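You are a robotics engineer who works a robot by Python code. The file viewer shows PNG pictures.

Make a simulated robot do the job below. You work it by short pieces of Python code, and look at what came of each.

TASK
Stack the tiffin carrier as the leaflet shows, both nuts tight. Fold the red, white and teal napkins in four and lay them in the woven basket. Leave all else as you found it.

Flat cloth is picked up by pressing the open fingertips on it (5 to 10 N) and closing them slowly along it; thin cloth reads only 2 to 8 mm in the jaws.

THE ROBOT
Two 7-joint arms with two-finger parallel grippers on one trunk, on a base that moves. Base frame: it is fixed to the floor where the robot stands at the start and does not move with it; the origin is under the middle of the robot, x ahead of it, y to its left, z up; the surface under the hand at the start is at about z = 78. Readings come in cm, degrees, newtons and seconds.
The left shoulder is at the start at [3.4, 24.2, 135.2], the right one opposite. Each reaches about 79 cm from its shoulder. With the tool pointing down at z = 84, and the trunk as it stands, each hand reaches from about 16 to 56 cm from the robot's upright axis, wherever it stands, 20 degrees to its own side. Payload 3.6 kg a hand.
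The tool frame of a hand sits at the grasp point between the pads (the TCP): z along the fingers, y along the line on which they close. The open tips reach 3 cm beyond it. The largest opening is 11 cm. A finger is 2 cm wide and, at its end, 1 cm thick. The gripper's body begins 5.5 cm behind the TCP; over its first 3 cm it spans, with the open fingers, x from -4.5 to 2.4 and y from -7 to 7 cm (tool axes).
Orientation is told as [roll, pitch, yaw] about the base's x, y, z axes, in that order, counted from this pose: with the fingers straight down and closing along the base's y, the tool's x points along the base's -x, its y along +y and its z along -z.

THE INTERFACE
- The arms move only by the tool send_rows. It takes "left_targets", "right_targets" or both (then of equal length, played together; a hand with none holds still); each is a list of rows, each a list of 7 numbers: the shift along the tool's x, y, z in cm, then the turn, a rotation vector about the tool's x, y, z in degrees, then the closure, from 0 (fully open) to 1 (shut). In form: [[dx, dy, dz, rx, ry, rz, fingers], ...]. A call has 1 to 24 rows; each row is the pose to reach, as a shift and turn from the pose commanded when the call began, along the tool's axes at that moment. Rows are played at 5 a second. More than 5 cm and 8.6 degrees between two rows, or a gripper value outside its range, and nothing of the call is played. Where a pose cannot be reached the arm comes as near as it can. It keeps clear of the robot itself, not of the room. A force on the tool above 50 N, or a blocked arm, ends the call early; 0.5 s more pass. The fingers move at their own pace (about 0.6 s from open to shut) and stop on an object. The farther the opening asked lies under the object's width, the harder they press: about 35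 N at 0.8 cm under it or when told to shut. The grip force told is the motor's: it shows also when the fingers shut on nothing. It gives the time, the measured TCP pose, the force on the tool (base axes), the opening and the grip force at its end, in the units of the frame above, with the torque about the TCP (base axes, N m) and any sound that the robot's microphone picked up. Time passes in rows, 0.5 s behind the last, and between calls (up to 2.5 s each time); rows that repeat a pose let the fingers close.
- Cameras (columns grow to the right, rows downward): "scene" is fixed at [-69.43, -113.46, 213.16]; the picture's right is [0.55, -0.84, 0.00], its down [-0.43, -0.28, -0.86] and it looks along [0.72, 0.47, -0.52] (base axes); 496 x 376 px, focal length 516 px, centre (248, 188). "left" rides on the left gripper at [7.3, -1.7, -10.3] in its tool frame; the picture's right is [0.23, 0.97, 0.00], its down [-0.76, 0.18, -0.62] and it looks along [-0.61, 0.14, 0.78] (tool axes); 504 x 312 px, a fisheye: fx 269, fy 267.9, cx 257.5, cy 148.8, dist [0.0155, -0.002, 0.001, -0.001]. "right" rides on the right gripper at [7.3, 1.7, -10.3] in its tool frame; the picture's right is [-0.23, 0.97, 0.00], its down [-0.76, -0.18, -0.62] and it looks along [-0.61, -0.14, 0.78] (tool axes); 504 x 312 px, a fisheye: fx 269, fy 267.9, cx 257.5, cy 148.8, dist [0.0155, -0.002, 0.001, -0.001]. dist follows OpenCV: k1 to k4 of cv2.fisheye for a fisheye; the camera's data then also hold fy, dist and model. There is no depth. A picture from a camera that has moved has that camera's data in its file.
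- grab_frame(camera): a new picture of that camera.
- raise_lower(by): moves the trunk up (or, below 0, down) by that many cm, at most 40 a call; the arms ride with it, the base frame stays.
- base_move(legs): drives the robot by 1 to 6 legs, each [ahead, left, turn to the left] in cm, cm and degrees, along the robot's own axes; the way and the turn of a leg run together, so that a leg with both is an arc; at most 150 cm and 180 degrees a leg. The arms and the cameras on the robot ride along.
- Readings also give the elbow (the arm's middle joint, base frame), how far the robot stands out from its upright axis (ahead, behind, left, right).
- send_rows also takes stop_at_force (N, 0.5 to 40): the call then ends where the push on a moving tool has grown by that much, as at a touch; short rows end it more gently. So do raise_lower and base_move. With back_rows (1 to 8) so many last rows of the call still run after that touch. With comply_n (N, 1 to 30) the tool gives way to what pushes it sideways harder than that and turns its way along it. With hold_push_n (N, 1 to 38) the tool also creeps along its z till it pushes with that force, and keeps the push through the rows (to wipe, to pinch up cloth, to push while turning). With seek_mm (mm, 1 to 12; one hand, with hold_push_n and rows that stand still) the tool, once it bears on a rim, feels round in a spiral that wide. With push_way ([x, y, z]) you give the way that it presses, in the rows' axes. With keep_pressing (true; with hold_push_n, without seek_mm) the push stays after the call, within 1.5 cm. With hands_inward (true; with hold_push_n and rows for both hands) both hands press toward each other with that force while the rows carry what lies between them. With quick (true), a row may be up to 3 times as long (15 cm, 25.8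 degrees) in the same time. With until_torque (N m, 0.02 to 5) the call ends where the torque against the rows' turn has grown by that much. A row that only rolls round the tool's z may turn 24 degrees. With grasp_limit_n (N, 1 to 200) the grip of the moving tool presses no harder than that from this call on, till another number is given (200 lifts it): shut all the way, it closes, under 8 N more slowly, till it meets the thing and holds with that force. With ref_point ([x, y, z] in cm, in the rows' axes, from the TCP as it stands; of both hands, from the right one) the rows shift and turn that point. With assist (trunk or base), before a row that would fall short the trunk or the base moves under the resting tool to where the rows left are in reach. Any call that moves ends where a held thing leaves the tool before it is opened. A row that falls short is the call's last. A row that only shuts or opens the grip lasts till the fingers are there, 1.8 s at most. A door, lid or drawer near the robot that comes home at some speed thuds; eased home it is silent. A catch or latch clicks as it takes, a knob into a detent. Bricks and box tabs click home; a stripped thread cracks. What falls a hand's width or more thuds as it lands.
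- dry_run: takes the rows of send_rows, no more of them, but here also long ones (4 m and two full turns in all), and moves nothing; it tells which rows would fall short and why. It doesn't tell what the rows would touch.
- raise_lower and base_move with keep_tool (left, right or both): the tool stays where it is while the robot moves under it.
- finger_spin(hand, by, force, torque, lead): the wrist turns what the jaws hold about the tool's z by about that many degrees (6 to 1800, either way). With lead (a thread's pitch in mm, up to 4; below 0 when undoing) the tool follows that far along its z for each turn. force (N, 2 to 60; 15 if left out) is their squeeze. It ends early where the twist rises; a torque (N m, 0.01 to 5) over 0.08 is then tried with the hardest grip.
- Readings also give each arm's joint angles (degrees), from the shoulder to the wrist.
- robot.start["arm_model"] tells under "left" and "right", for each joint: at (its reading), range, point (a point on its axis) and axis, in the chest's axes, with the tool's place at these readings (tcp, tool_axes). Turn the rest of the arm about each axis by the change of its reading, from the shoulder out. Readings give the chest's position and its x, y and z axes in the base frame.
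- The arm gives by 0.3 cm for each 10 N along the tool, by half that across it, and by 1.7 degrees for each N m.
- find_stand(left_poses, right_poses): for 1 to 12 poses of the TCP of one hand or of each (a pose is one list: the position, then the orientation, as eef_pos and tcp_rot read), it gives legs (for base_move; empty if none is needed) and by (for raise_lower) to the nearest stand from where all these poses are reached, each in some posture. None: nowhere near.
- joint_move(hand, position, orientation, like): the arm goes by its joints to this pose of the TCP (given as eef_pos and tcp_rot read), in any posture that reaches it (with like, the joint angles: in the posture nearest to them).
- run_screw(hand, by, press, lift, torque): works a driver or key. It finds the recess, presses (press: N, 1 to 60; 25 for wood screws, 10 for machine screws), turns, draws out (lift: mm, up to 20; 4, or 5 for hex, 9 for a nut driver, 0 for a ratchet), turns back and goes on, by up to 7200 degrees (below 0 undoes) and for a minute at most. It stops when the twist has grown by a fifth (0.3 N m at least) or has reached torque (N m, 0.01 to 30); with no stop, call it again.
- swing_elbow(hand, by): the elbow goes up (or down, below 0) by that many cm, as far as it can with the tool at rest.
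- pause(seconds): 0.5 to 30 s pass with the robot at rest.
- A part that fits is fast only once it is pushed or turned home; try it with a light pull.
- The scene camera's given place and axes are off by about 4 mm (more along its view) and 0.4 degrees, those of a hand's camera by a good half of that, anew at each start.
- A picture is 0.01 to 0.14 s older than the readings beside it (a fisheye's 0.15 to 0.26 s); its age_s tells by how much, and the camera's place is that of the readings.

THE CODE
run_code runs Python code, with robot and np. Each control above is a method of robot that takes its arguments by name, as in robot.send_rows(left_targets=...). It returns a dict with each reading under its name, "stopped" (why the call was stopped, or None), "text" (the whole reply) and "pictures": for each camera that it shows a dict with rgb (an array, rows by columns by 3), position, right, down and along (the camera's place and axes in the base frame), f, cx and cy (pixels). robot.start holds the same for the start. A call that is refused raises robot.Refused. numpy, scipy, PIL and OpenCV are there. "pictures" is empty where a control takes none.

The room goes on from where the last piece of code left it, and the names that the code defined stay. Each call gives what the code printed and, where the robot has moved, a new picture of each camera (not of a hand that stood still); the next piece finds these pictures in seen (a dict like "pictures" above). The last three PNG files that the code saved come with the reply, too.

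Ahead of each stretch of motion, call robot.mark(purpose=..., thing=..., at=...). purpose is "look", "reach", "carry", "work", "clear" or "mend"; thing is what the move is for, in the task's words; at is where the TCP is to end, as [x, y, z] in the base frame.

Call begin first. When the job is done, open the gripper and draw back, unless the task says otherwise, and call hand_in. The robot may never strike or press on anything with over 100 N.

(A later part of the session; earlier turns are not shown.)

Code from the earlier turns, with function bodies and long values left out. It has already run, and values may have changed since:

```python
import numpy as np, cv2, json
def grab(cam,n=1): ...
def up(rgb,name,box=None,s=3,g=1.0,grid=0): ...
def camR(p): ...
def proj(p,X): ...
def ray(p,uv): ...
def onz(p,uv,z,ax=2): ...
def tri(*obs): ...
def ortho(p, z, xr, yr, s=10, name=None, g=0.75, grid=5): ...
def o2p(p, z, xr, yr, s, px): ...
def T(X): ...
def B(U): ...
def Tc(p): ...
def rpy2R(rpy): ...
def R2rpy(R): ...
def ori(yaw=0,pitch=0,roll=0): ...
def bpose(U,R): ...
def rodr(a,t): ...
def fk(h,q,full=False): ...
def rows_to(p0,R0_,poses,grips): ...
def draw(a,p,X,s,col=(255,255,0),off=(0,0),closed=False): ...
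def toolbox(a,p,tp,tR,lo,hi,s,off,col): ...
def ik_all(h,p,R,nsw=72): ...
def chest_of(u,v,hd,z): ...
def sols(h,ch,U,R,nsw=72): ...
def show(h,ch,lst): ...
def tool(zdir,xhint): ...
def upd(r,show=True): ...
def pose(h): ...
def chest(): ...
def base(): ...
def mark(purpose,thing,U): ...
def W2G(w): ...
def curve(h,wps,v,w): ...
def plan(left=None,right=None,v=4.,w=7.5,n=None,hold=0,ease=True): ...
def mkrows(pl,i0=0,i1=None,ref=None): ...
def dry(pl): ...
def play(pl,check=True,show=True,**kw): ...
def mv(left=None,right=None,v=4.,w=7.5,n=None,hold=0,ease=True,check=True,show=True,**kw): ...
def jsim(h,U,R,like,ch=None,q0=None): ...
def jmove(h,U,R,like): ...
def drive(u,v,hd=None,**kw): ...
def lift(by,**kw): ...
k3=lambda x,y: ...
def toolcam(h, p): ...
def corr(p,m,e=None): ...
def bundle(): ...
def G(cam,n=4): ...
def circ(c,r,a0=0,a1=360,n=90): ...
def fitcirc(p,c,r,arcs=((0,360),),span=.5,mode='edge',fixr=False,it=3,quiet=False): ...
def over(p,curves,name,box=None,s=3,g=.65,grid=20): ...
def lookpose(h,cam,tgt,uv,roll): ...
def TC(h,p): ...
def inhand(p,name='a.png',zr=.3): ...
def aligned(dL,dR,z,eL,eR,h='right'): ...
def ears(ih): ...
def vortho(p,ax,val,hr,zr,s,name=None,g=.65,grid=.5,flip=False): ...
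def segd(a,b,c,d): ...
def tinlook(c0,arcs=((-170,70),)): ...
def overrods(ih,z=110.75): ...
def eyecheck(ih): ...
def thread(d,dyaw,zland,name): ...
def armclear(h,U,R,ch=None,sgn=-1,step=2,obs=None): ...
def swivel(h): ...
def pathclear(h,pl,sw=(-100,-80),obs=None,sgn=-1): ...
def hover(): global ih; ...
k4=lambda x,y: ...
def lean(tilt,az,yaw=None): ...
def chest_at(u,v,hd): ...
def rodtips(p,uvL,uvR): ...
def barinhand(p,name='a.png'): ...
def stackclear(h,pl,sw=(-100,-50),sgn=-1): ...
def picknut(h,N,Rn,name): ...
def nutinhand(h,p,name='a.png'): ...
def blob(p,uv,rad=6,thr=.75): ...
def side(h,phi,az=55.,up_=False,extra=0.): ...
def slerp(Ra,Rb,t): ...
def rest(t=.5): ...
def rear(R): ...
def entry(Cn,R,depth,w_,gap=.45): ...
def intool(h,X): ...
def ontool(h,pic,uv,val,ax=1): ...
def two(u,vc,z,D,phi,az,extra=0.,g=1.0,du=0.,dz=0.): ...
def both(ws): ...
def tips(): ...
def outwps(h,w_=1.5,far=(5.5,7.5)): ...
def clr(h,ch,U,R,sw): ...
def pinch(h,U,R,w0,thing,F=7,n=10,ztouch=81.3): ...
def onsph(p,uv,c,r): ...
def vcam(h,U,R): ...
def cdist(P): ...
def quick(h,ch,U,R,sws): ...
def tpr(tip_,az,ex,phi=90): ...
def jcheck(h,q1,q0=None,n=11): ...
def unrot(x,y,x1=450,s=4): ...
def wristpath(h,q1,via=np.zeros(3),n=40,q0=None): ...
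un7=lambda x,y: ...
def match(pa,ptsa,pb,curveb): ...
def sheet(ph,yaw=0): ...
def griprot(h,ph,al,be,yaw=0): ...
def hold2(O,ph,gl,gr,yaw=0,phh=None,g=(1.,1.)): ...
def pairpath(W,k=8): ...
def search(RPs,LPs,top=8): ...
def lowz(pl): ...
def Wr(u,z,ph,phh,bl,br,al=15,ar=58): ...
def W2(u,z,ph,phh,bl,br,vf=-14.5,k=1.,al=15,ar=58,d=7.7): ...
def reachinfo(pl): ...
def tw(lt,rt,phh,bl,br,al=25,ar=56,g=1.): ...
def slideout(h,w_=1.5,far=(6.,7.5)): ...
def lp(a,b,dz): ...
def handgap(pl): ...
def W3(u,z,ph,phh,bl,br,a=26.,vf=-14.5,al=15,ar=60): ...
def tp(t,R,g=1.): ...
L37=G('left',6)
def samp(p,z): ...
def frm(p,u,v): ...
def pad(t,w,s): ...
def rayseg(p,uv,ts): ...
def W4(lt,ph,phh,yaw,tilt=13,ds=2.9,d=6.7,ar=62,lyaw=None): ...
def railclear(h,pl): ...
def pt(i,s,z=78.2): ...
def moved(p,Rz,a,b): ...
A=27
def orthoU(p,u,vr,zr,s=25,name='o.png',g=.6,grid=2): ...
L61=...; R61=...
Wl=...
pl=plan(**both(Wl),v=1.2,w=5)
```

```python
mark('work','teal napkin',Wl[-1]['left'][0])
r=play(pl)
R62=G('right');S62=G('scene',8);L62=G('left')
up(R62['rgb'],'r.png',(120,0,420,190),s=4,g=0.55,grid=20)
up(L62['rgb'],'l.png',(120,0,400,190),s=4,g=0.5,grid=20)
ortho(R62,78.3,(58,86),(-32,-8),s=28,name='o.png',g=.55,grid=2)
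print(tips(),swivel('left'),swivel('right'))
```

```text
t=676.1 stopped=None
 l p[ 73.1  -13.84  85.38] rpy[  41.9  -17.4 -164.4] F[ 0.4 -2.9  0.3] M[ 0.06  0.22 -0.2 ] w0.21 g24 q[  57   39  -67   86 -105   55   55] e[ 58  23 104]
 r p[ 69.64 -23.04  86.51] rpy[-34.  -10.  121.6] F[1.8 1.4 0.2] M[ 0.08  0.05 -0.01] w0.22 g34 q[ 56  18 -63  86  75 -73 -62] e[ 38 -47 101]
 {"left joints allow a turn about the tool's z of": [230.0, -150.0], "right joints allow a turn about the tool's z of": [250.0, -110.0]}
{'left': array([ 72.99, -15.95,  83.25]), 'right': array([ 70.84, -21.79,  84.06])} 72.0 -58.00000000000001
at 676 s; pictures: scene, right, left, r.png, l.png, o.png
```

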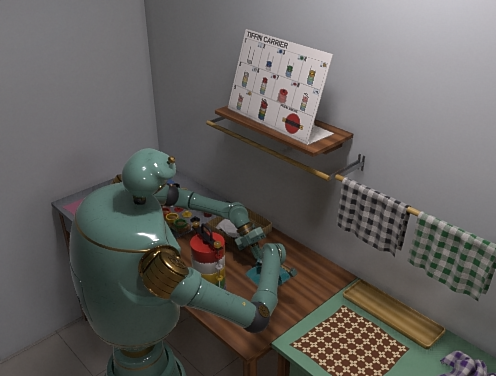

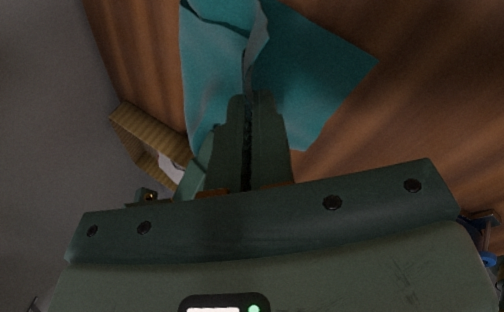

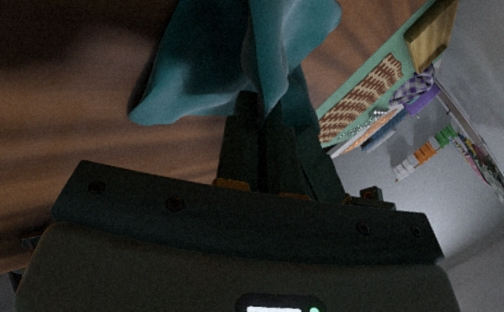

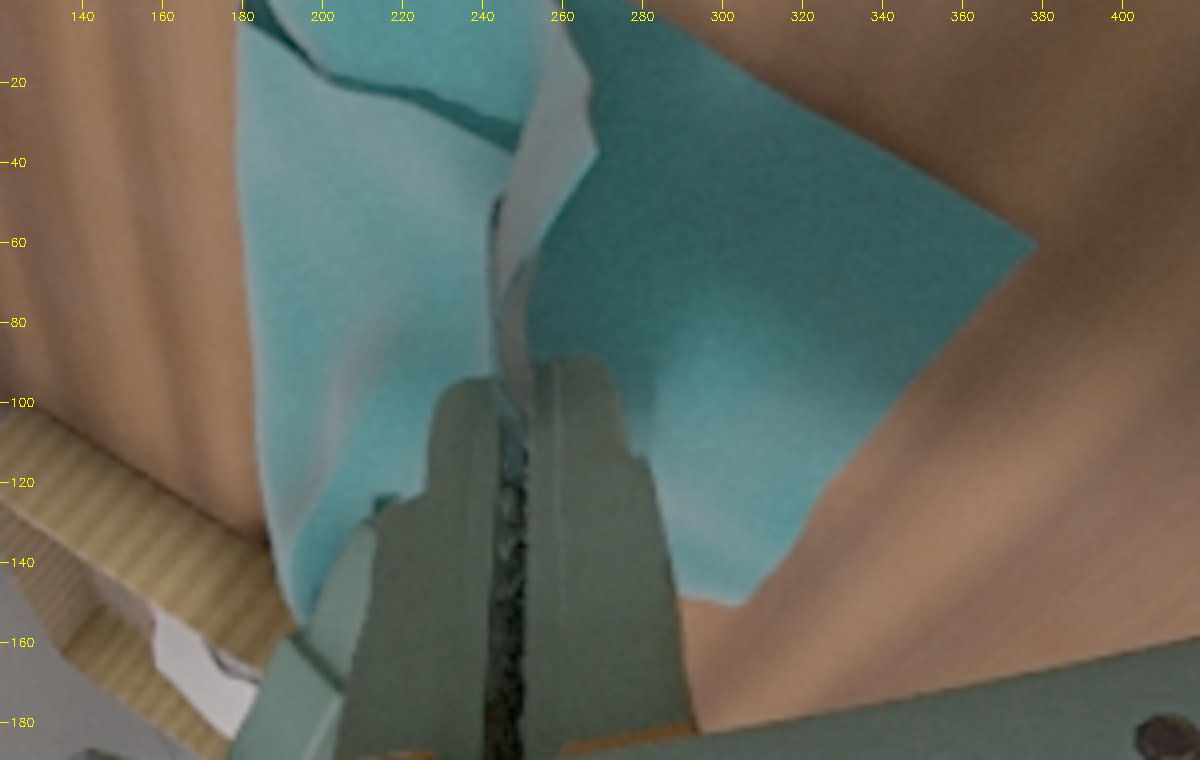

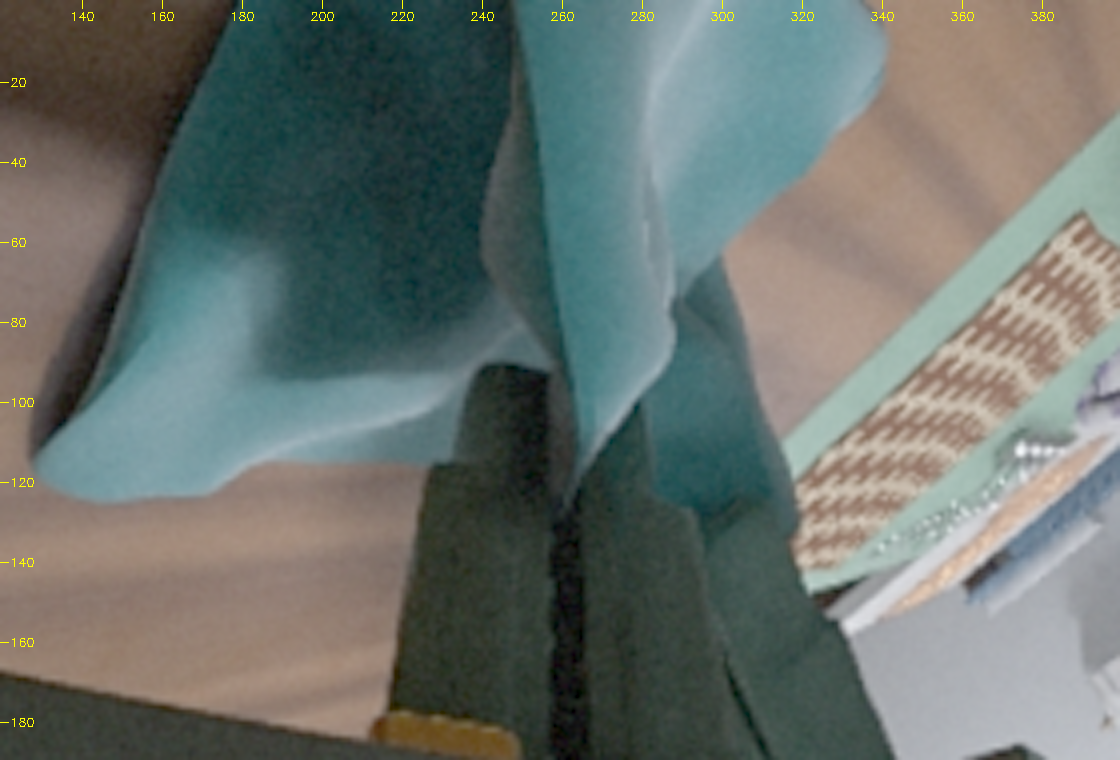

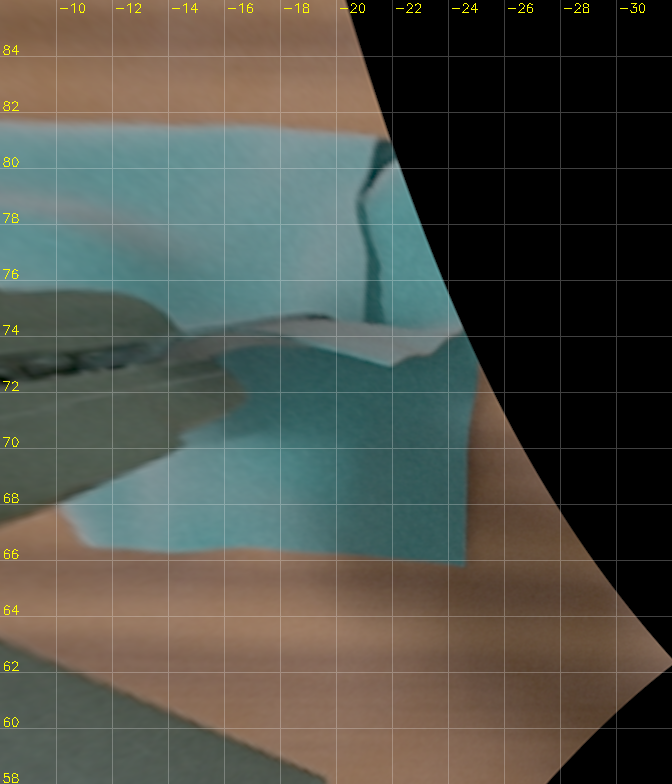

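```python
S62=G('scene',12)
up(S62['rgb'],'s.png',(240,245,305,300),s=16,g=0.65,grid=5)
up(R62['rgb'],'r.png',(170,0,290,125),s=9,g=0.5,grid=10)
pR,RR_=pose('right')
for uv,ys in [((268,38),(.3,.7,1.1,1.5)),((243,50),(-.3,0,.3)),((250,62),(0,.3)),((267,20),(.7,1.2,1.8))]:
    print(uv,[(ontool('right',R62,uv,y_).tolist(),(pR+RR_@ontool('right',R62,uv,y_)).round(1).tolist()) for y_ in ys])
print(onz(R62,[(248,38),(222,22),(202,20),(190,8)],82).round(1))
print(onz(R62,(378,60),78.3),onz(S62,[(297,274),(283,290)],80).round(1))
```

```text
(268, 38) [([-15.89, 0.3, 75.12], [91.3, 21.4, 27.8]), ([-10.14, 0.7, 53.9], [85.5, 7.6, 43.9]), ([-4.38, 1.1, 32.67], [79.6, -6.2, 60.0]), ([1.37, 1.5, 11.44], [73.8, -20.0, 76.1])]
(243, 50) [([1.87, -0.3, 7.95], [74.0, -21.2, 79.9]), ([2.6, 0.0, 5.49], [73.2, -22.9, 81.6]), ([3.33, 0.3, 3.03], [72.3, -24.7, 83.3])]
(250, 62) [([1.04, 0.0, 7.49], [73.2, -20.8, 80.2]), ([2.01, 0.3, 4.71], [72.3, -22.9, 82.2])]
(267, 20) [([-26.81, 0.7, 158.56], [118.8, 65.1, -38.7]), ([-12.71, 1.2, 88.68], [97.7, 24.1, 15.7]), ([4.21, 1.8, 4.82], [72.4, -25.2, 80.9])]
[[ 72.8 -24.4  82. ]
 [ 74.5 -24.7  82. ]
 [ 75.9 -24.2  82. ]
 [ 76.8 -24.7  82. ]]
[ 65.85 -24.56  78.3 ] [[ 79.8 -27.7  80. ]
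 [ 69.2 -30.1  80. ]]
at 676 s; pictures: s.png, r.png
```

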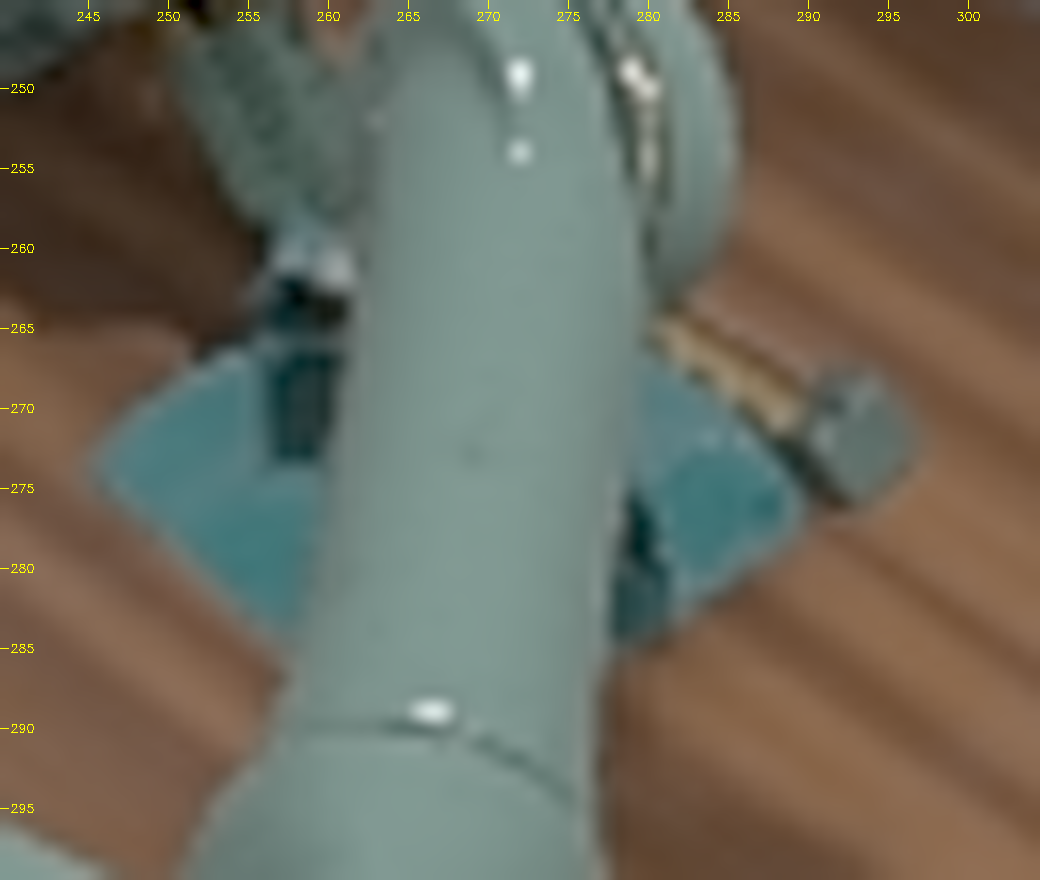

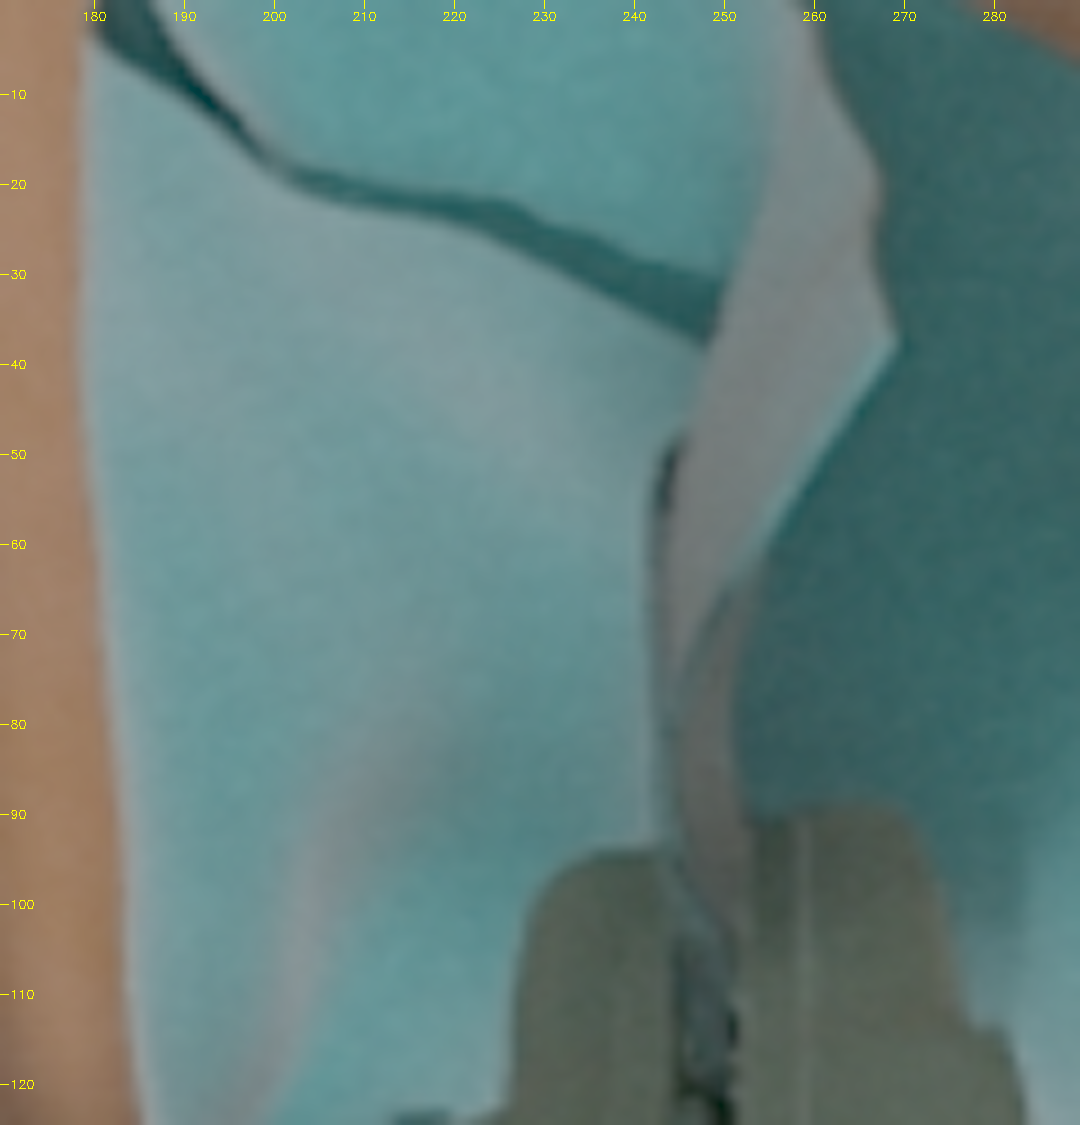

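```python
Wl=[tw([70.7,-15.7,82.6],[68.1,-21.3,82.5],12,45,45,al=13,ar=56),tw([70.3,-15.6,81.5],[67.7,-21.15,80.8],8,46,48,al=12,ar=56)]
pl=plan(**both(Wl),v=1.0,w=4); print(len(pl['left']),dry(pl)); lowz(pl); handgap(pl); stackclear('left',pl,(50,85),0); stackclear('right',pl,(-68,-40),0)
mark('work','teal napkin',Wl[-1]['left'][0])
r=play(pl)
R63=G('right');L63=G('left')
up(R63['rgb'],'r.png',(120,0,420,190),s=4,g=0.55,grid=20)
up(L63['rgb'],'l.png',(120,0,400,190),s=4,g=0.5,grid=20)
ortho(R63,78.6,(58,86),(-32,-8),s=28,name='o.png',g=.55,grid=2)
print(tips())
```

```text
7 every row is in reach
  left lowest body z [84.1, 84.1, 83.9, 83.8, 83.5, 83.0, 82.7]
  right lowest body z [86.6, 86.3, 85.8, 85.3, 84.7, 83.9, 83.5]
 hand gap [4.0, 4.0, 4.0, 3.9, 3.9, 3.9, 3.9]
  arm/wrist/body: 14.8/15.0/13.0 14.4/14.1/12.3 14.1/13.4/11.6 13.7/12.8/11.1 13.4/12.2/10.7 12.9/11.7/10.3 12.8/11.5/10.2
  arm/wrist/body: 11.0/10.4/11.5 10.4/9.5/10.7 9.9/8.8/10.1 9.5/8.2/9.6 9.1/7.7/9.1 8.7/7.2/8.8 8.5/7.1/8.7
t=678.1 stopped=None
 l p[ 70.07 -13.59  83.6 ] rpy[  42.5   -7.7 -167.8] F[-0.1 -3.2 -0.6] M[ 0.09  0.24 -0.19] w0.21 g24 q[  54   42  -70   95 -118   48   62] e[ 57  25 103]
 r p[ 66.35 -22.25  83.27] rpy[-35.3  -4.6 123.8] F[1.7 1.5 1.1] M[ 0.11 -0.03 -0.04] w0.23 g35 q[ 50  20 -66  93  64 -69 -60] e[ 35 -47  98]
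 {"left joints allow a turn about the tool's z of": [240.0, -150.0], "right joints allow a turn about the tool's z of": [210.0, -200.0]}
{'left': array([ 70.21, -15.64,  81.41]), 'right': array([ 67.68, -21.12,  80.83])}
at 678 s; pictures: scene, right, left, r.png, l.png, o.png
```

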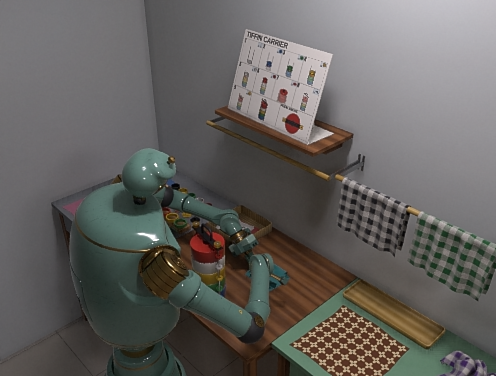

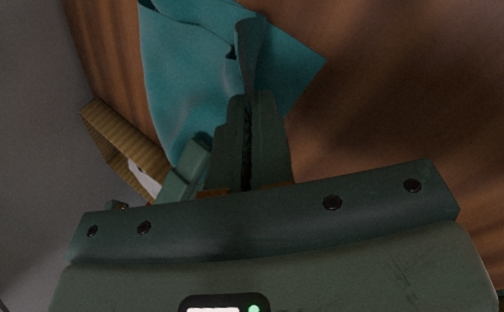

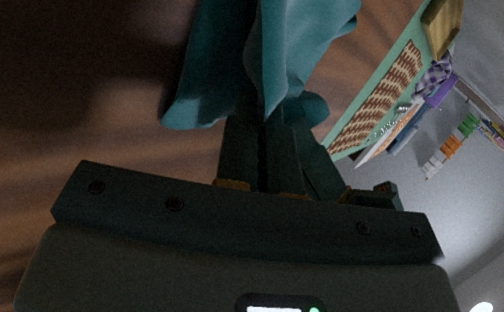

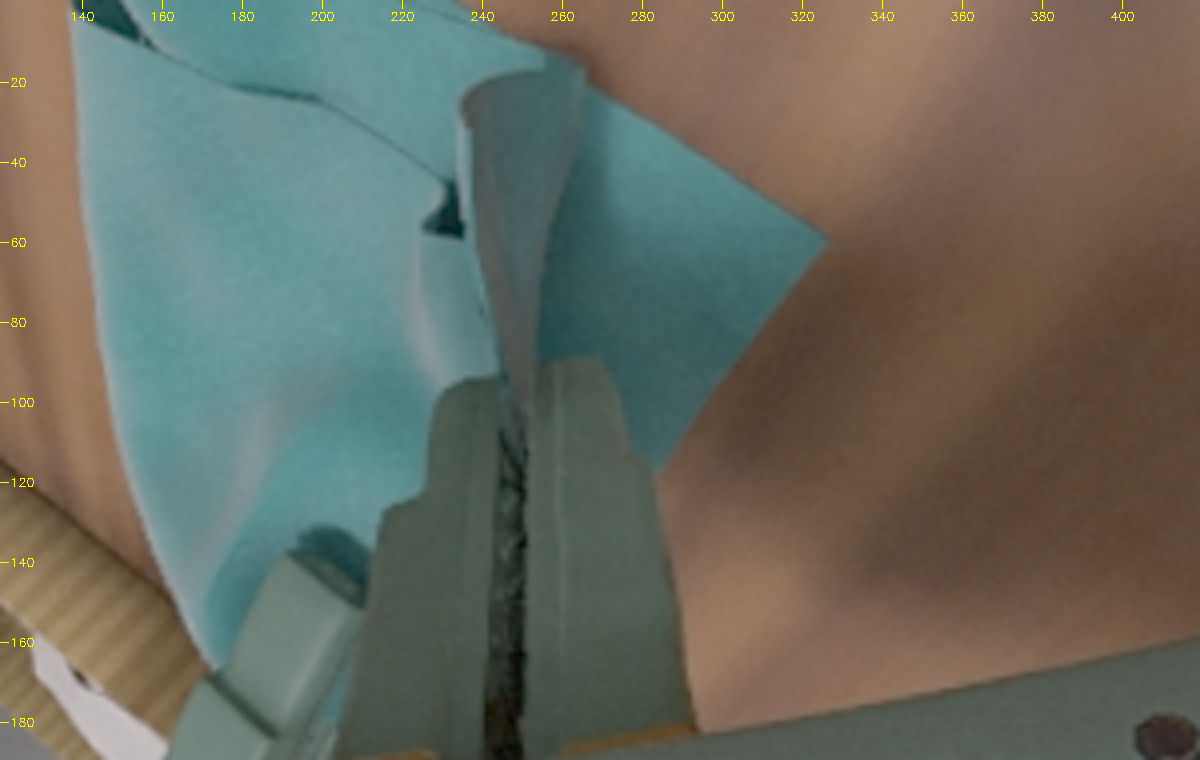

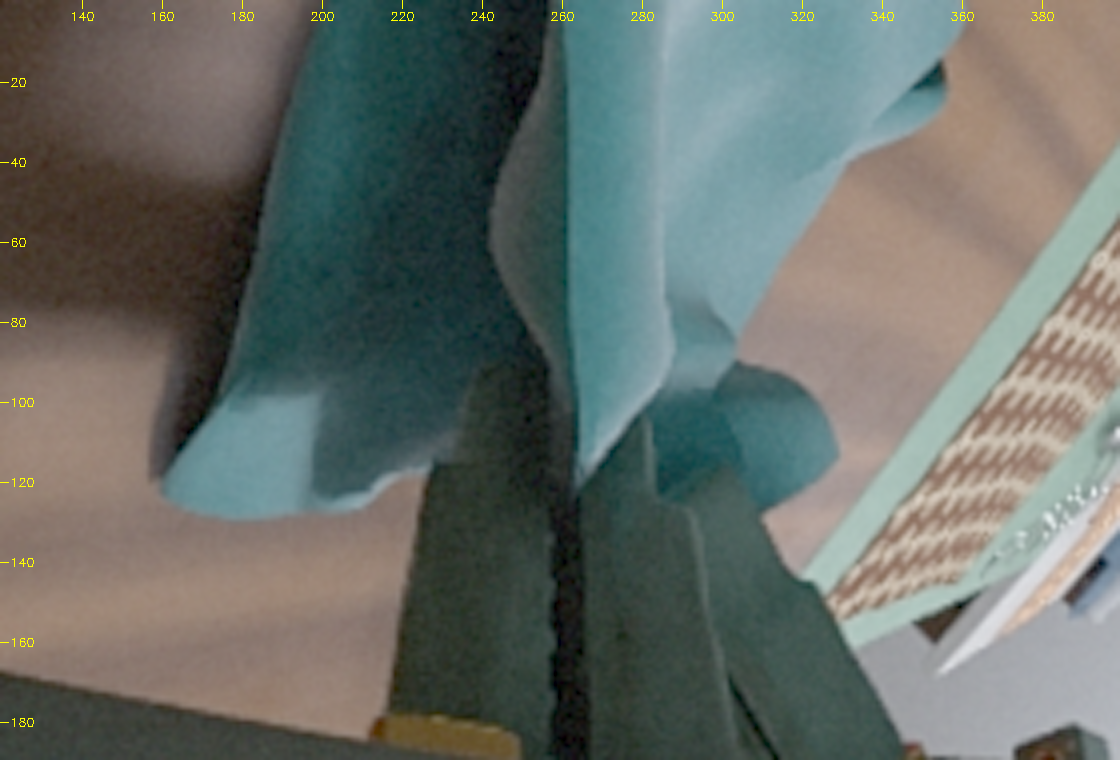

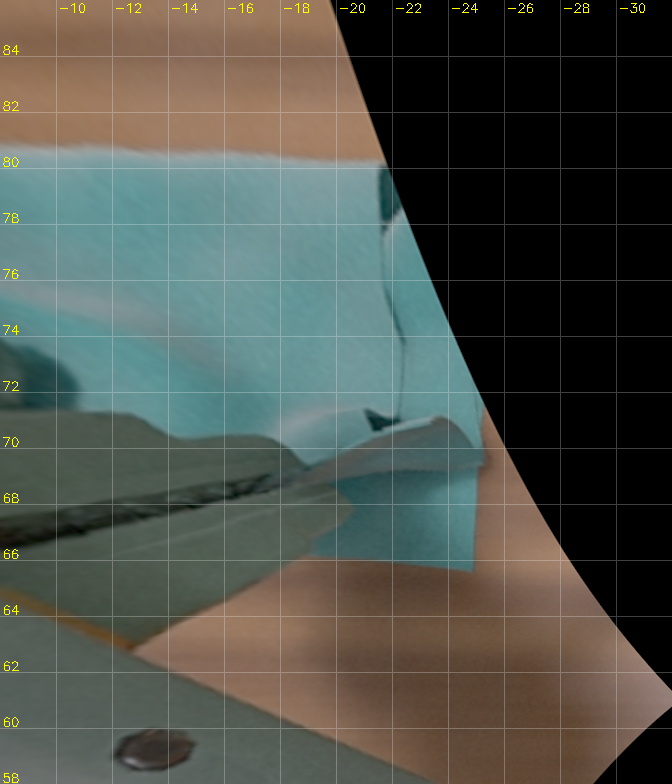

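```python
wr=slideout('right',1.6,(6.5,7.0)); wr[-1]=(wr[-1][0]+[1.0,-2.5,0],wr[-1][1],wr[-1][2])
wl=slideout('left',2.0,(6.5,6.5))
Rt=lean(8,-61,119); RLs=pose('left')[1]
wl2=wl[:3]+[(wl[3][0],slerp(RLs,Rt,.08),wl[3][2]),tp((73,-11,90),slerp(RLs,Rt,.55),W2G(2.8)),tp((76.3,-13.6,88.5),Rt,W2G(3.6))]
pa=plan(left=wl2,v=1.7,w=6.5); N=len(pa['left'])
pb=plan(right=wr,v=1.5); nb=len(pb['right']); print(N,nb)
pl={'left':pa['left'],'right':pb['right']+[pb['right'][-1]]*(N-nb)}
print(dry(pl)); handgap(pl); lowz(pl); stackclear('left',pl,(55,90),0); stackclear('right',pl,(-68,-40),0)
```

```text
20 10
every row is in reach
 hand gap [3.3, 4.1, 6.8, 9.0, 10.9, 12.8, 14.2, 15.0, 15.7, 15.9, 15.7, 15.5, 15.4, 15.3, 15.1, 14.5, 13.8, 13.2, 12.7, 12.5]
  left lowest body z [82.7, 83.1, 83.9, 84.8, 86.3, 88.1, 89.5, 90.7, 91.8, 92.6, 93.4, 94.2, 94.7, 95.2, 95.6, 96.0, 96.3, 96.5, 96.6, 96.6]
  right lowest body z [83.6, 83.9, 84.5, 85.3, 86.1, 87.0, 88.0, 89.0, 90.1, 90.5, 90.5, 90.5, 90.5, 90.5, 90.5, 90.5, 90.5, 90.5, 90.5, 90.5]
  arm/wrist/body: 13.0/11.4/10.1 13.4/11.7/10.2 14.2/12.5/10.4 15.0/13.2/10.8 15.6/13.8/11.1 16.2/14.4/11.3 16.5/14.7/11.5 16.6/14.8/11.6 16.8/15.0/11.9 16.9/15.3/12.3 17.0/15.6/12.8 16.9/15.9/13.0 16.4/16.1/13.2 15.8/16.2/13.2 15.2/16.2/13.3 14.6/16.1/13.4 13.9/16.0/13.4 13.2/15.8/13.4 12.5/15.5/13.5 12.2/15.4/13.5
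  arm/wrist/body: 8.5/7.1/8.6 8.7/7.1/8.5 9.0/7.3/8.1 9.2/7.4/7.8 9.6/7.8/7.9 10.2/8.4/8.4 11.0/9.2/8.9 11.8/10.0/9.5 12.7/10.9/10.2 13.1/11.3/10.5 13.1/11.3/10.5 13.1/11.3/10.5 13.1/11.3/10.5 13.1/11.3/10.5 13.1/11.3/10.5 13.1/11.3/10.5 13.1/11.3/10.5 13.1/11.3/10.5 13.1/11.3/10.5 13.1/11.3/10.5
at 678 s; pictures: scene
```

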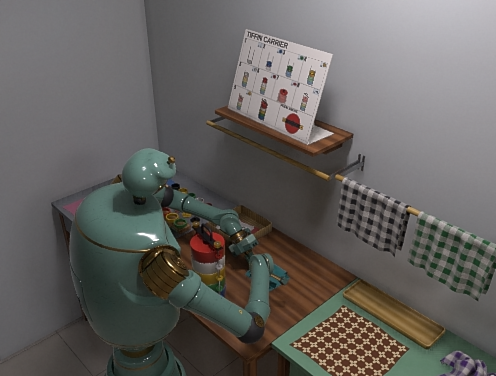

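```python
mark('clear','teal napkin',wl[-1][0])
r=mv(left=wl,right=wr,v=1.5,show=False)
mark('reach','teal napkin',wl2[-1][0])
r=mv(left=wl2[-2:],v=2.2,w=7.5); rest(.5)
R64=G('right');L64=G('left');S64=G('scene',8)
ortho(L64,79,(58,86),(-32,-6),s=30,name='o.png',g=.6,grid=2)
up(R64['rgb'],'r.png',(100,0,400,170),s=4,g=0.55,grid=20)
up(S64['rgb'],'s.png',(235,245,305,300),s=14,g=0.65,grid=5)
print(tips())
```

```text
t=684.6 stopped=None
 l p[ 76.1  -13.24  91.49] rpy[ -0.2   7.8 119.1] F[ 0.8 -0.6 -0.1] M[ 0.07  0.11 -0.01] w3.71 g0 q[  89   28  -95   82 -124   86  -12] e[ 64  15 116]
 r p[ 62.37 -28.97  90.11] rpy[-35.4  -4.2 124.3] F[ 0.4 -0.3  0.2] M[0.04 0.05 0.04] w1.55 g0 q[ 52  35 -61 110  75 -77 -57] e[ 32 -54 102]
 {"left joints allow a turn about the tool's z of": [160.0, -200.0]}
{'left': array([ 76.3 , -13.6 ,  88.52]), 'right': array([ 63.71, -27.85,  87.67])}
at 685 s; pictures: scene, right, left, o.png, r.png, s.png
```

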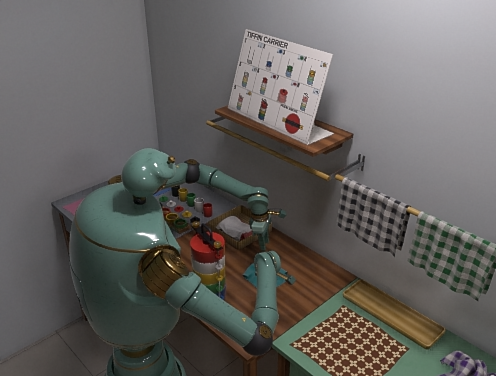

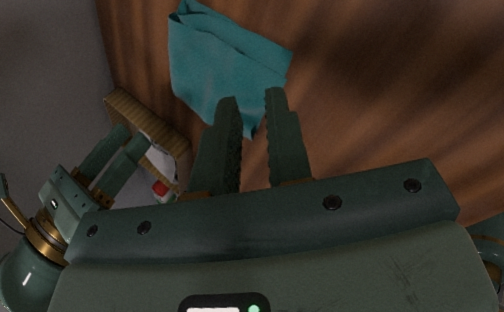

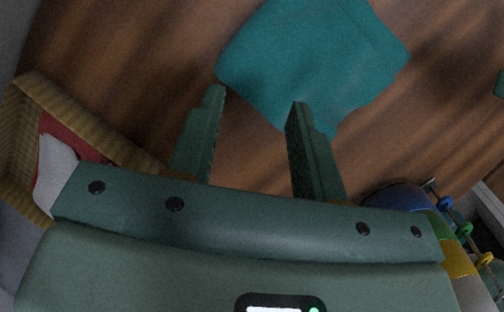

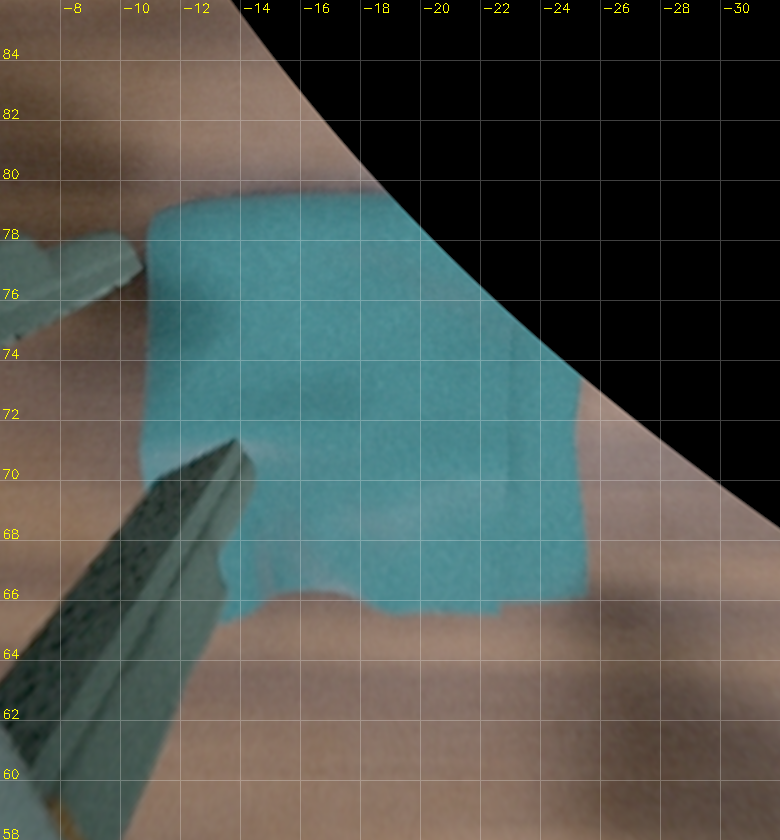

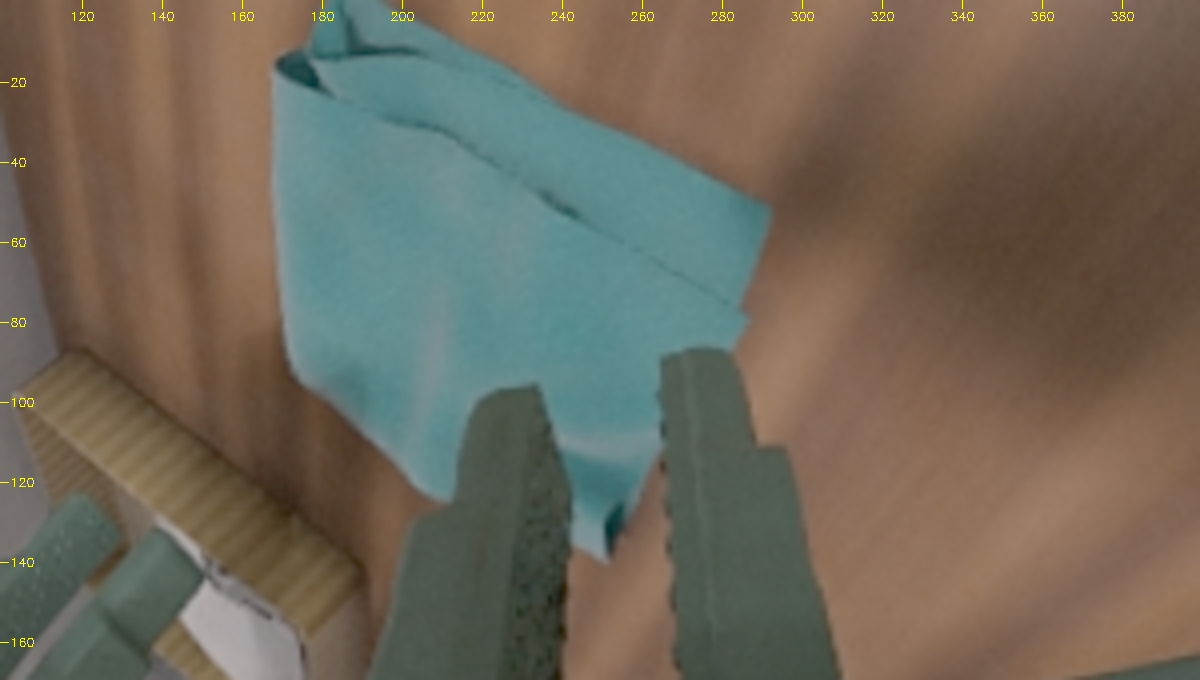

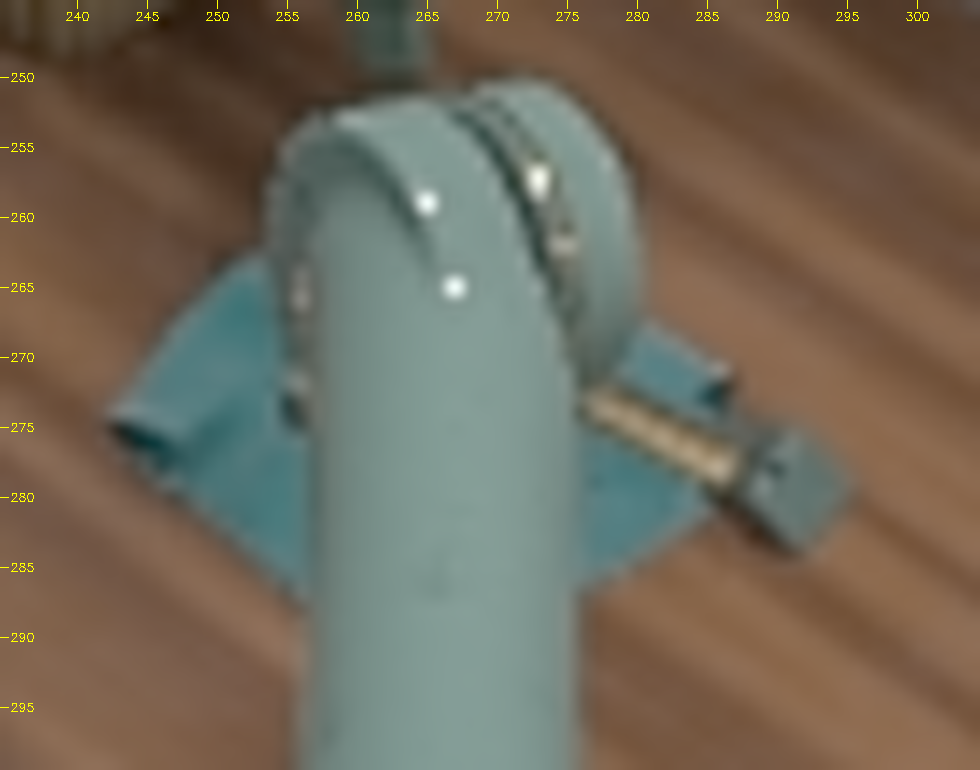

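```python
up(L64['rgb'],'l.png',(190,0,430,160),s=5,g=0.55,grid=10)
print('closed corner',tri((L64,(216,72)),(R64,(173,92))))
print('fold edge'); match(L64,[(217,78),(235,92),(255,108),(280,130)],R64,[(171,85),(175,96),(190,109),(205,122),(215,126)])
print('spine'); match(L64,[(220,58),(235,35),(250,17),(262,3)],R64,[(173,92),(169,70),(167,45),(168,16)])
ortho(S64,81.5,(72,100),(-4,26),s=26,name='o.png',g=.7,grid=2)
for n in ('L37','L36'):
    pass
ortho(L37,81,(72,100),(-4,26),s=26,name='o2.png',g=.7,grid=2)
```

```text
closed corner (array([ 78.26, -11.16,  79.96]), [[1.1, 5.3], [-1.4, -3.2]])
fold edge
[217  78] [ 78.22 -11.07  79.84] 0.0 [172.  89.]
[235  92] [ 76.35 -11.36  80.73] 0.1 [178.  98.]
[255 108] [ 74.14 -11.45  80.97] 0.0 [189. 108.]
[280 130] [ 71.09 -11.41  81.19] 0.0 [206. 122.]
spine
[220  58] [ 79.13 -12.51  79.31] 0.0 [170.  76.]
[235  35] [ 79.47 -14.89  79.22] 0.0 [168.  62.]
[250  17] [ 79.55 -16.89  79.25] 0.1 [167.  51.]
[262   3] [ 79.63 -18.47  79.17] 0.2 [167.  40.]
at 685 s; pictures: l.png, o.png, o2.png
```

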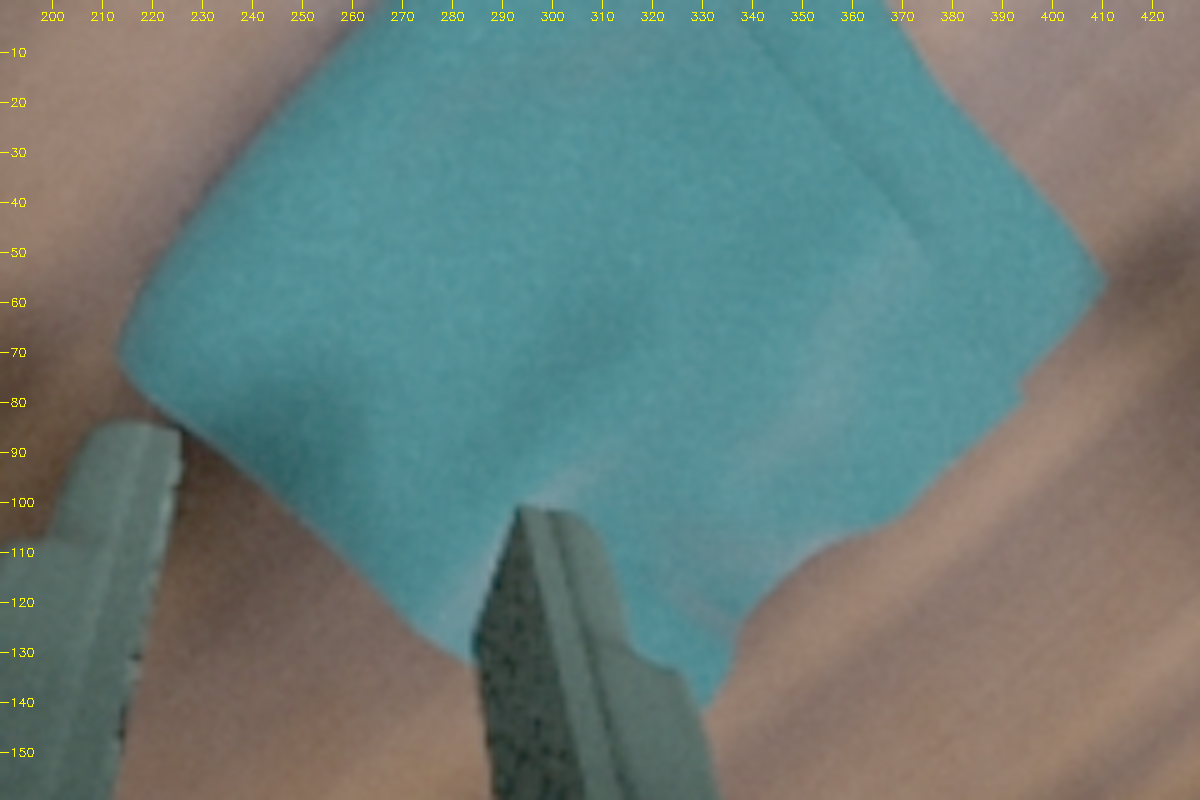

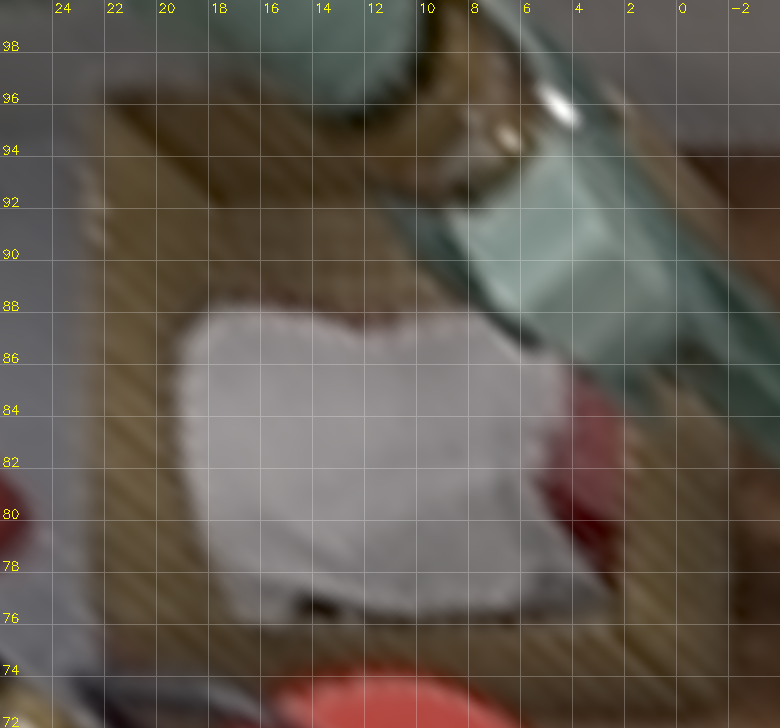

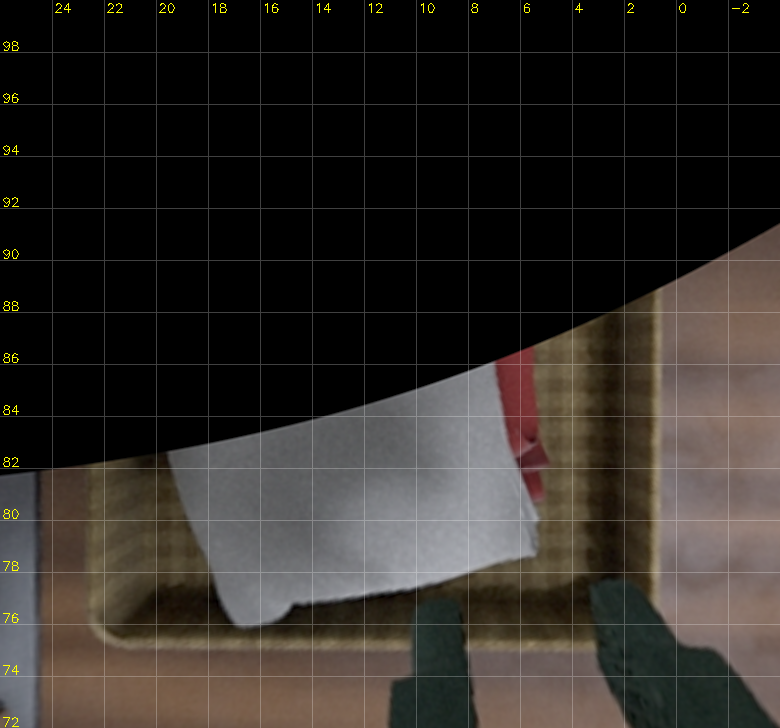

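```python
w0=4.0; g0=W2G(w0); cT=np.array([78.45,-12.85])
pl=plan(left=[tp((78.3,-12.9,84),Rt,g0),tp((*cT,80.2),Rt,g0)],v=1.8); print(dry(pl)); reachinfo(pl); stackclear('left',pl,(65,95),0)
mark('reach','teal napkin',tp((*cT,78.6),Rt)[0])
r=play(pl,show=False)
r=mv(left=[tp((*cT,77.6),Rt,g0)],n=7,ease=False,check=False,stop_at_force=3)
L65=G('left');R65=G('right')
up(L65['rgb'],'l.png',(150,0,450,200),s=4,g=0.55,grid=20)
up(R65['rgb'],'r.png',(120,0,320,160),s=5,g=0.55,grid=20)
print(tips())
```

```text
every row is in reach
  left reach [49.8, 50.8, 51.5, 52.1, 52.7, 52.9]
  arm/wrist/body: 13.1/15.7/14.1 12.9/16.1/14.9 12.6/16.4/15.4 12.3/16.4/15.5 12.0/16.4/15.6 11.8/16.4/15.6
t=688.6 stopped=stopped in row 7 (left hand): the force on the tool changed by as much as was asked; the commanded pose now lies on the row's line, as far along as the tool got
 l p[ 78.24 -12.47  81.4 ] rpy[  0.2   8.4 119.2] F[ 0.9 -0.9  1.5] M[ 0.06  0.15 -0.02] w4.02 g0 q[  78   23  -95   66 -123   75  -17] e[ 63  13 110]
 r p[ 62.36 -28.96  90.12] rpy[-35.4  -4.1 124.3] F[ 0.3 -0.2  0.2] M[0.04 0.03 0.03] w1.55 g0 q[ 52  35 -61 110  75 -77 -57] e[ 32 -54 102]
 {"left joints allow a turn about the tool's z of": [160.0, -210.0], 'stopped in row 7 (left hand)': "the force on the tool changed by as much as was asked; the commanded pose now lies on the row's line, as far along as the tool got"}
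{'left': array([ 78.44, -12.86,  78.43]), 'right': array([ 63.7 , -27.83,  87.68])}
at 689 s; pictures: scene, left, l.png, r.png
```

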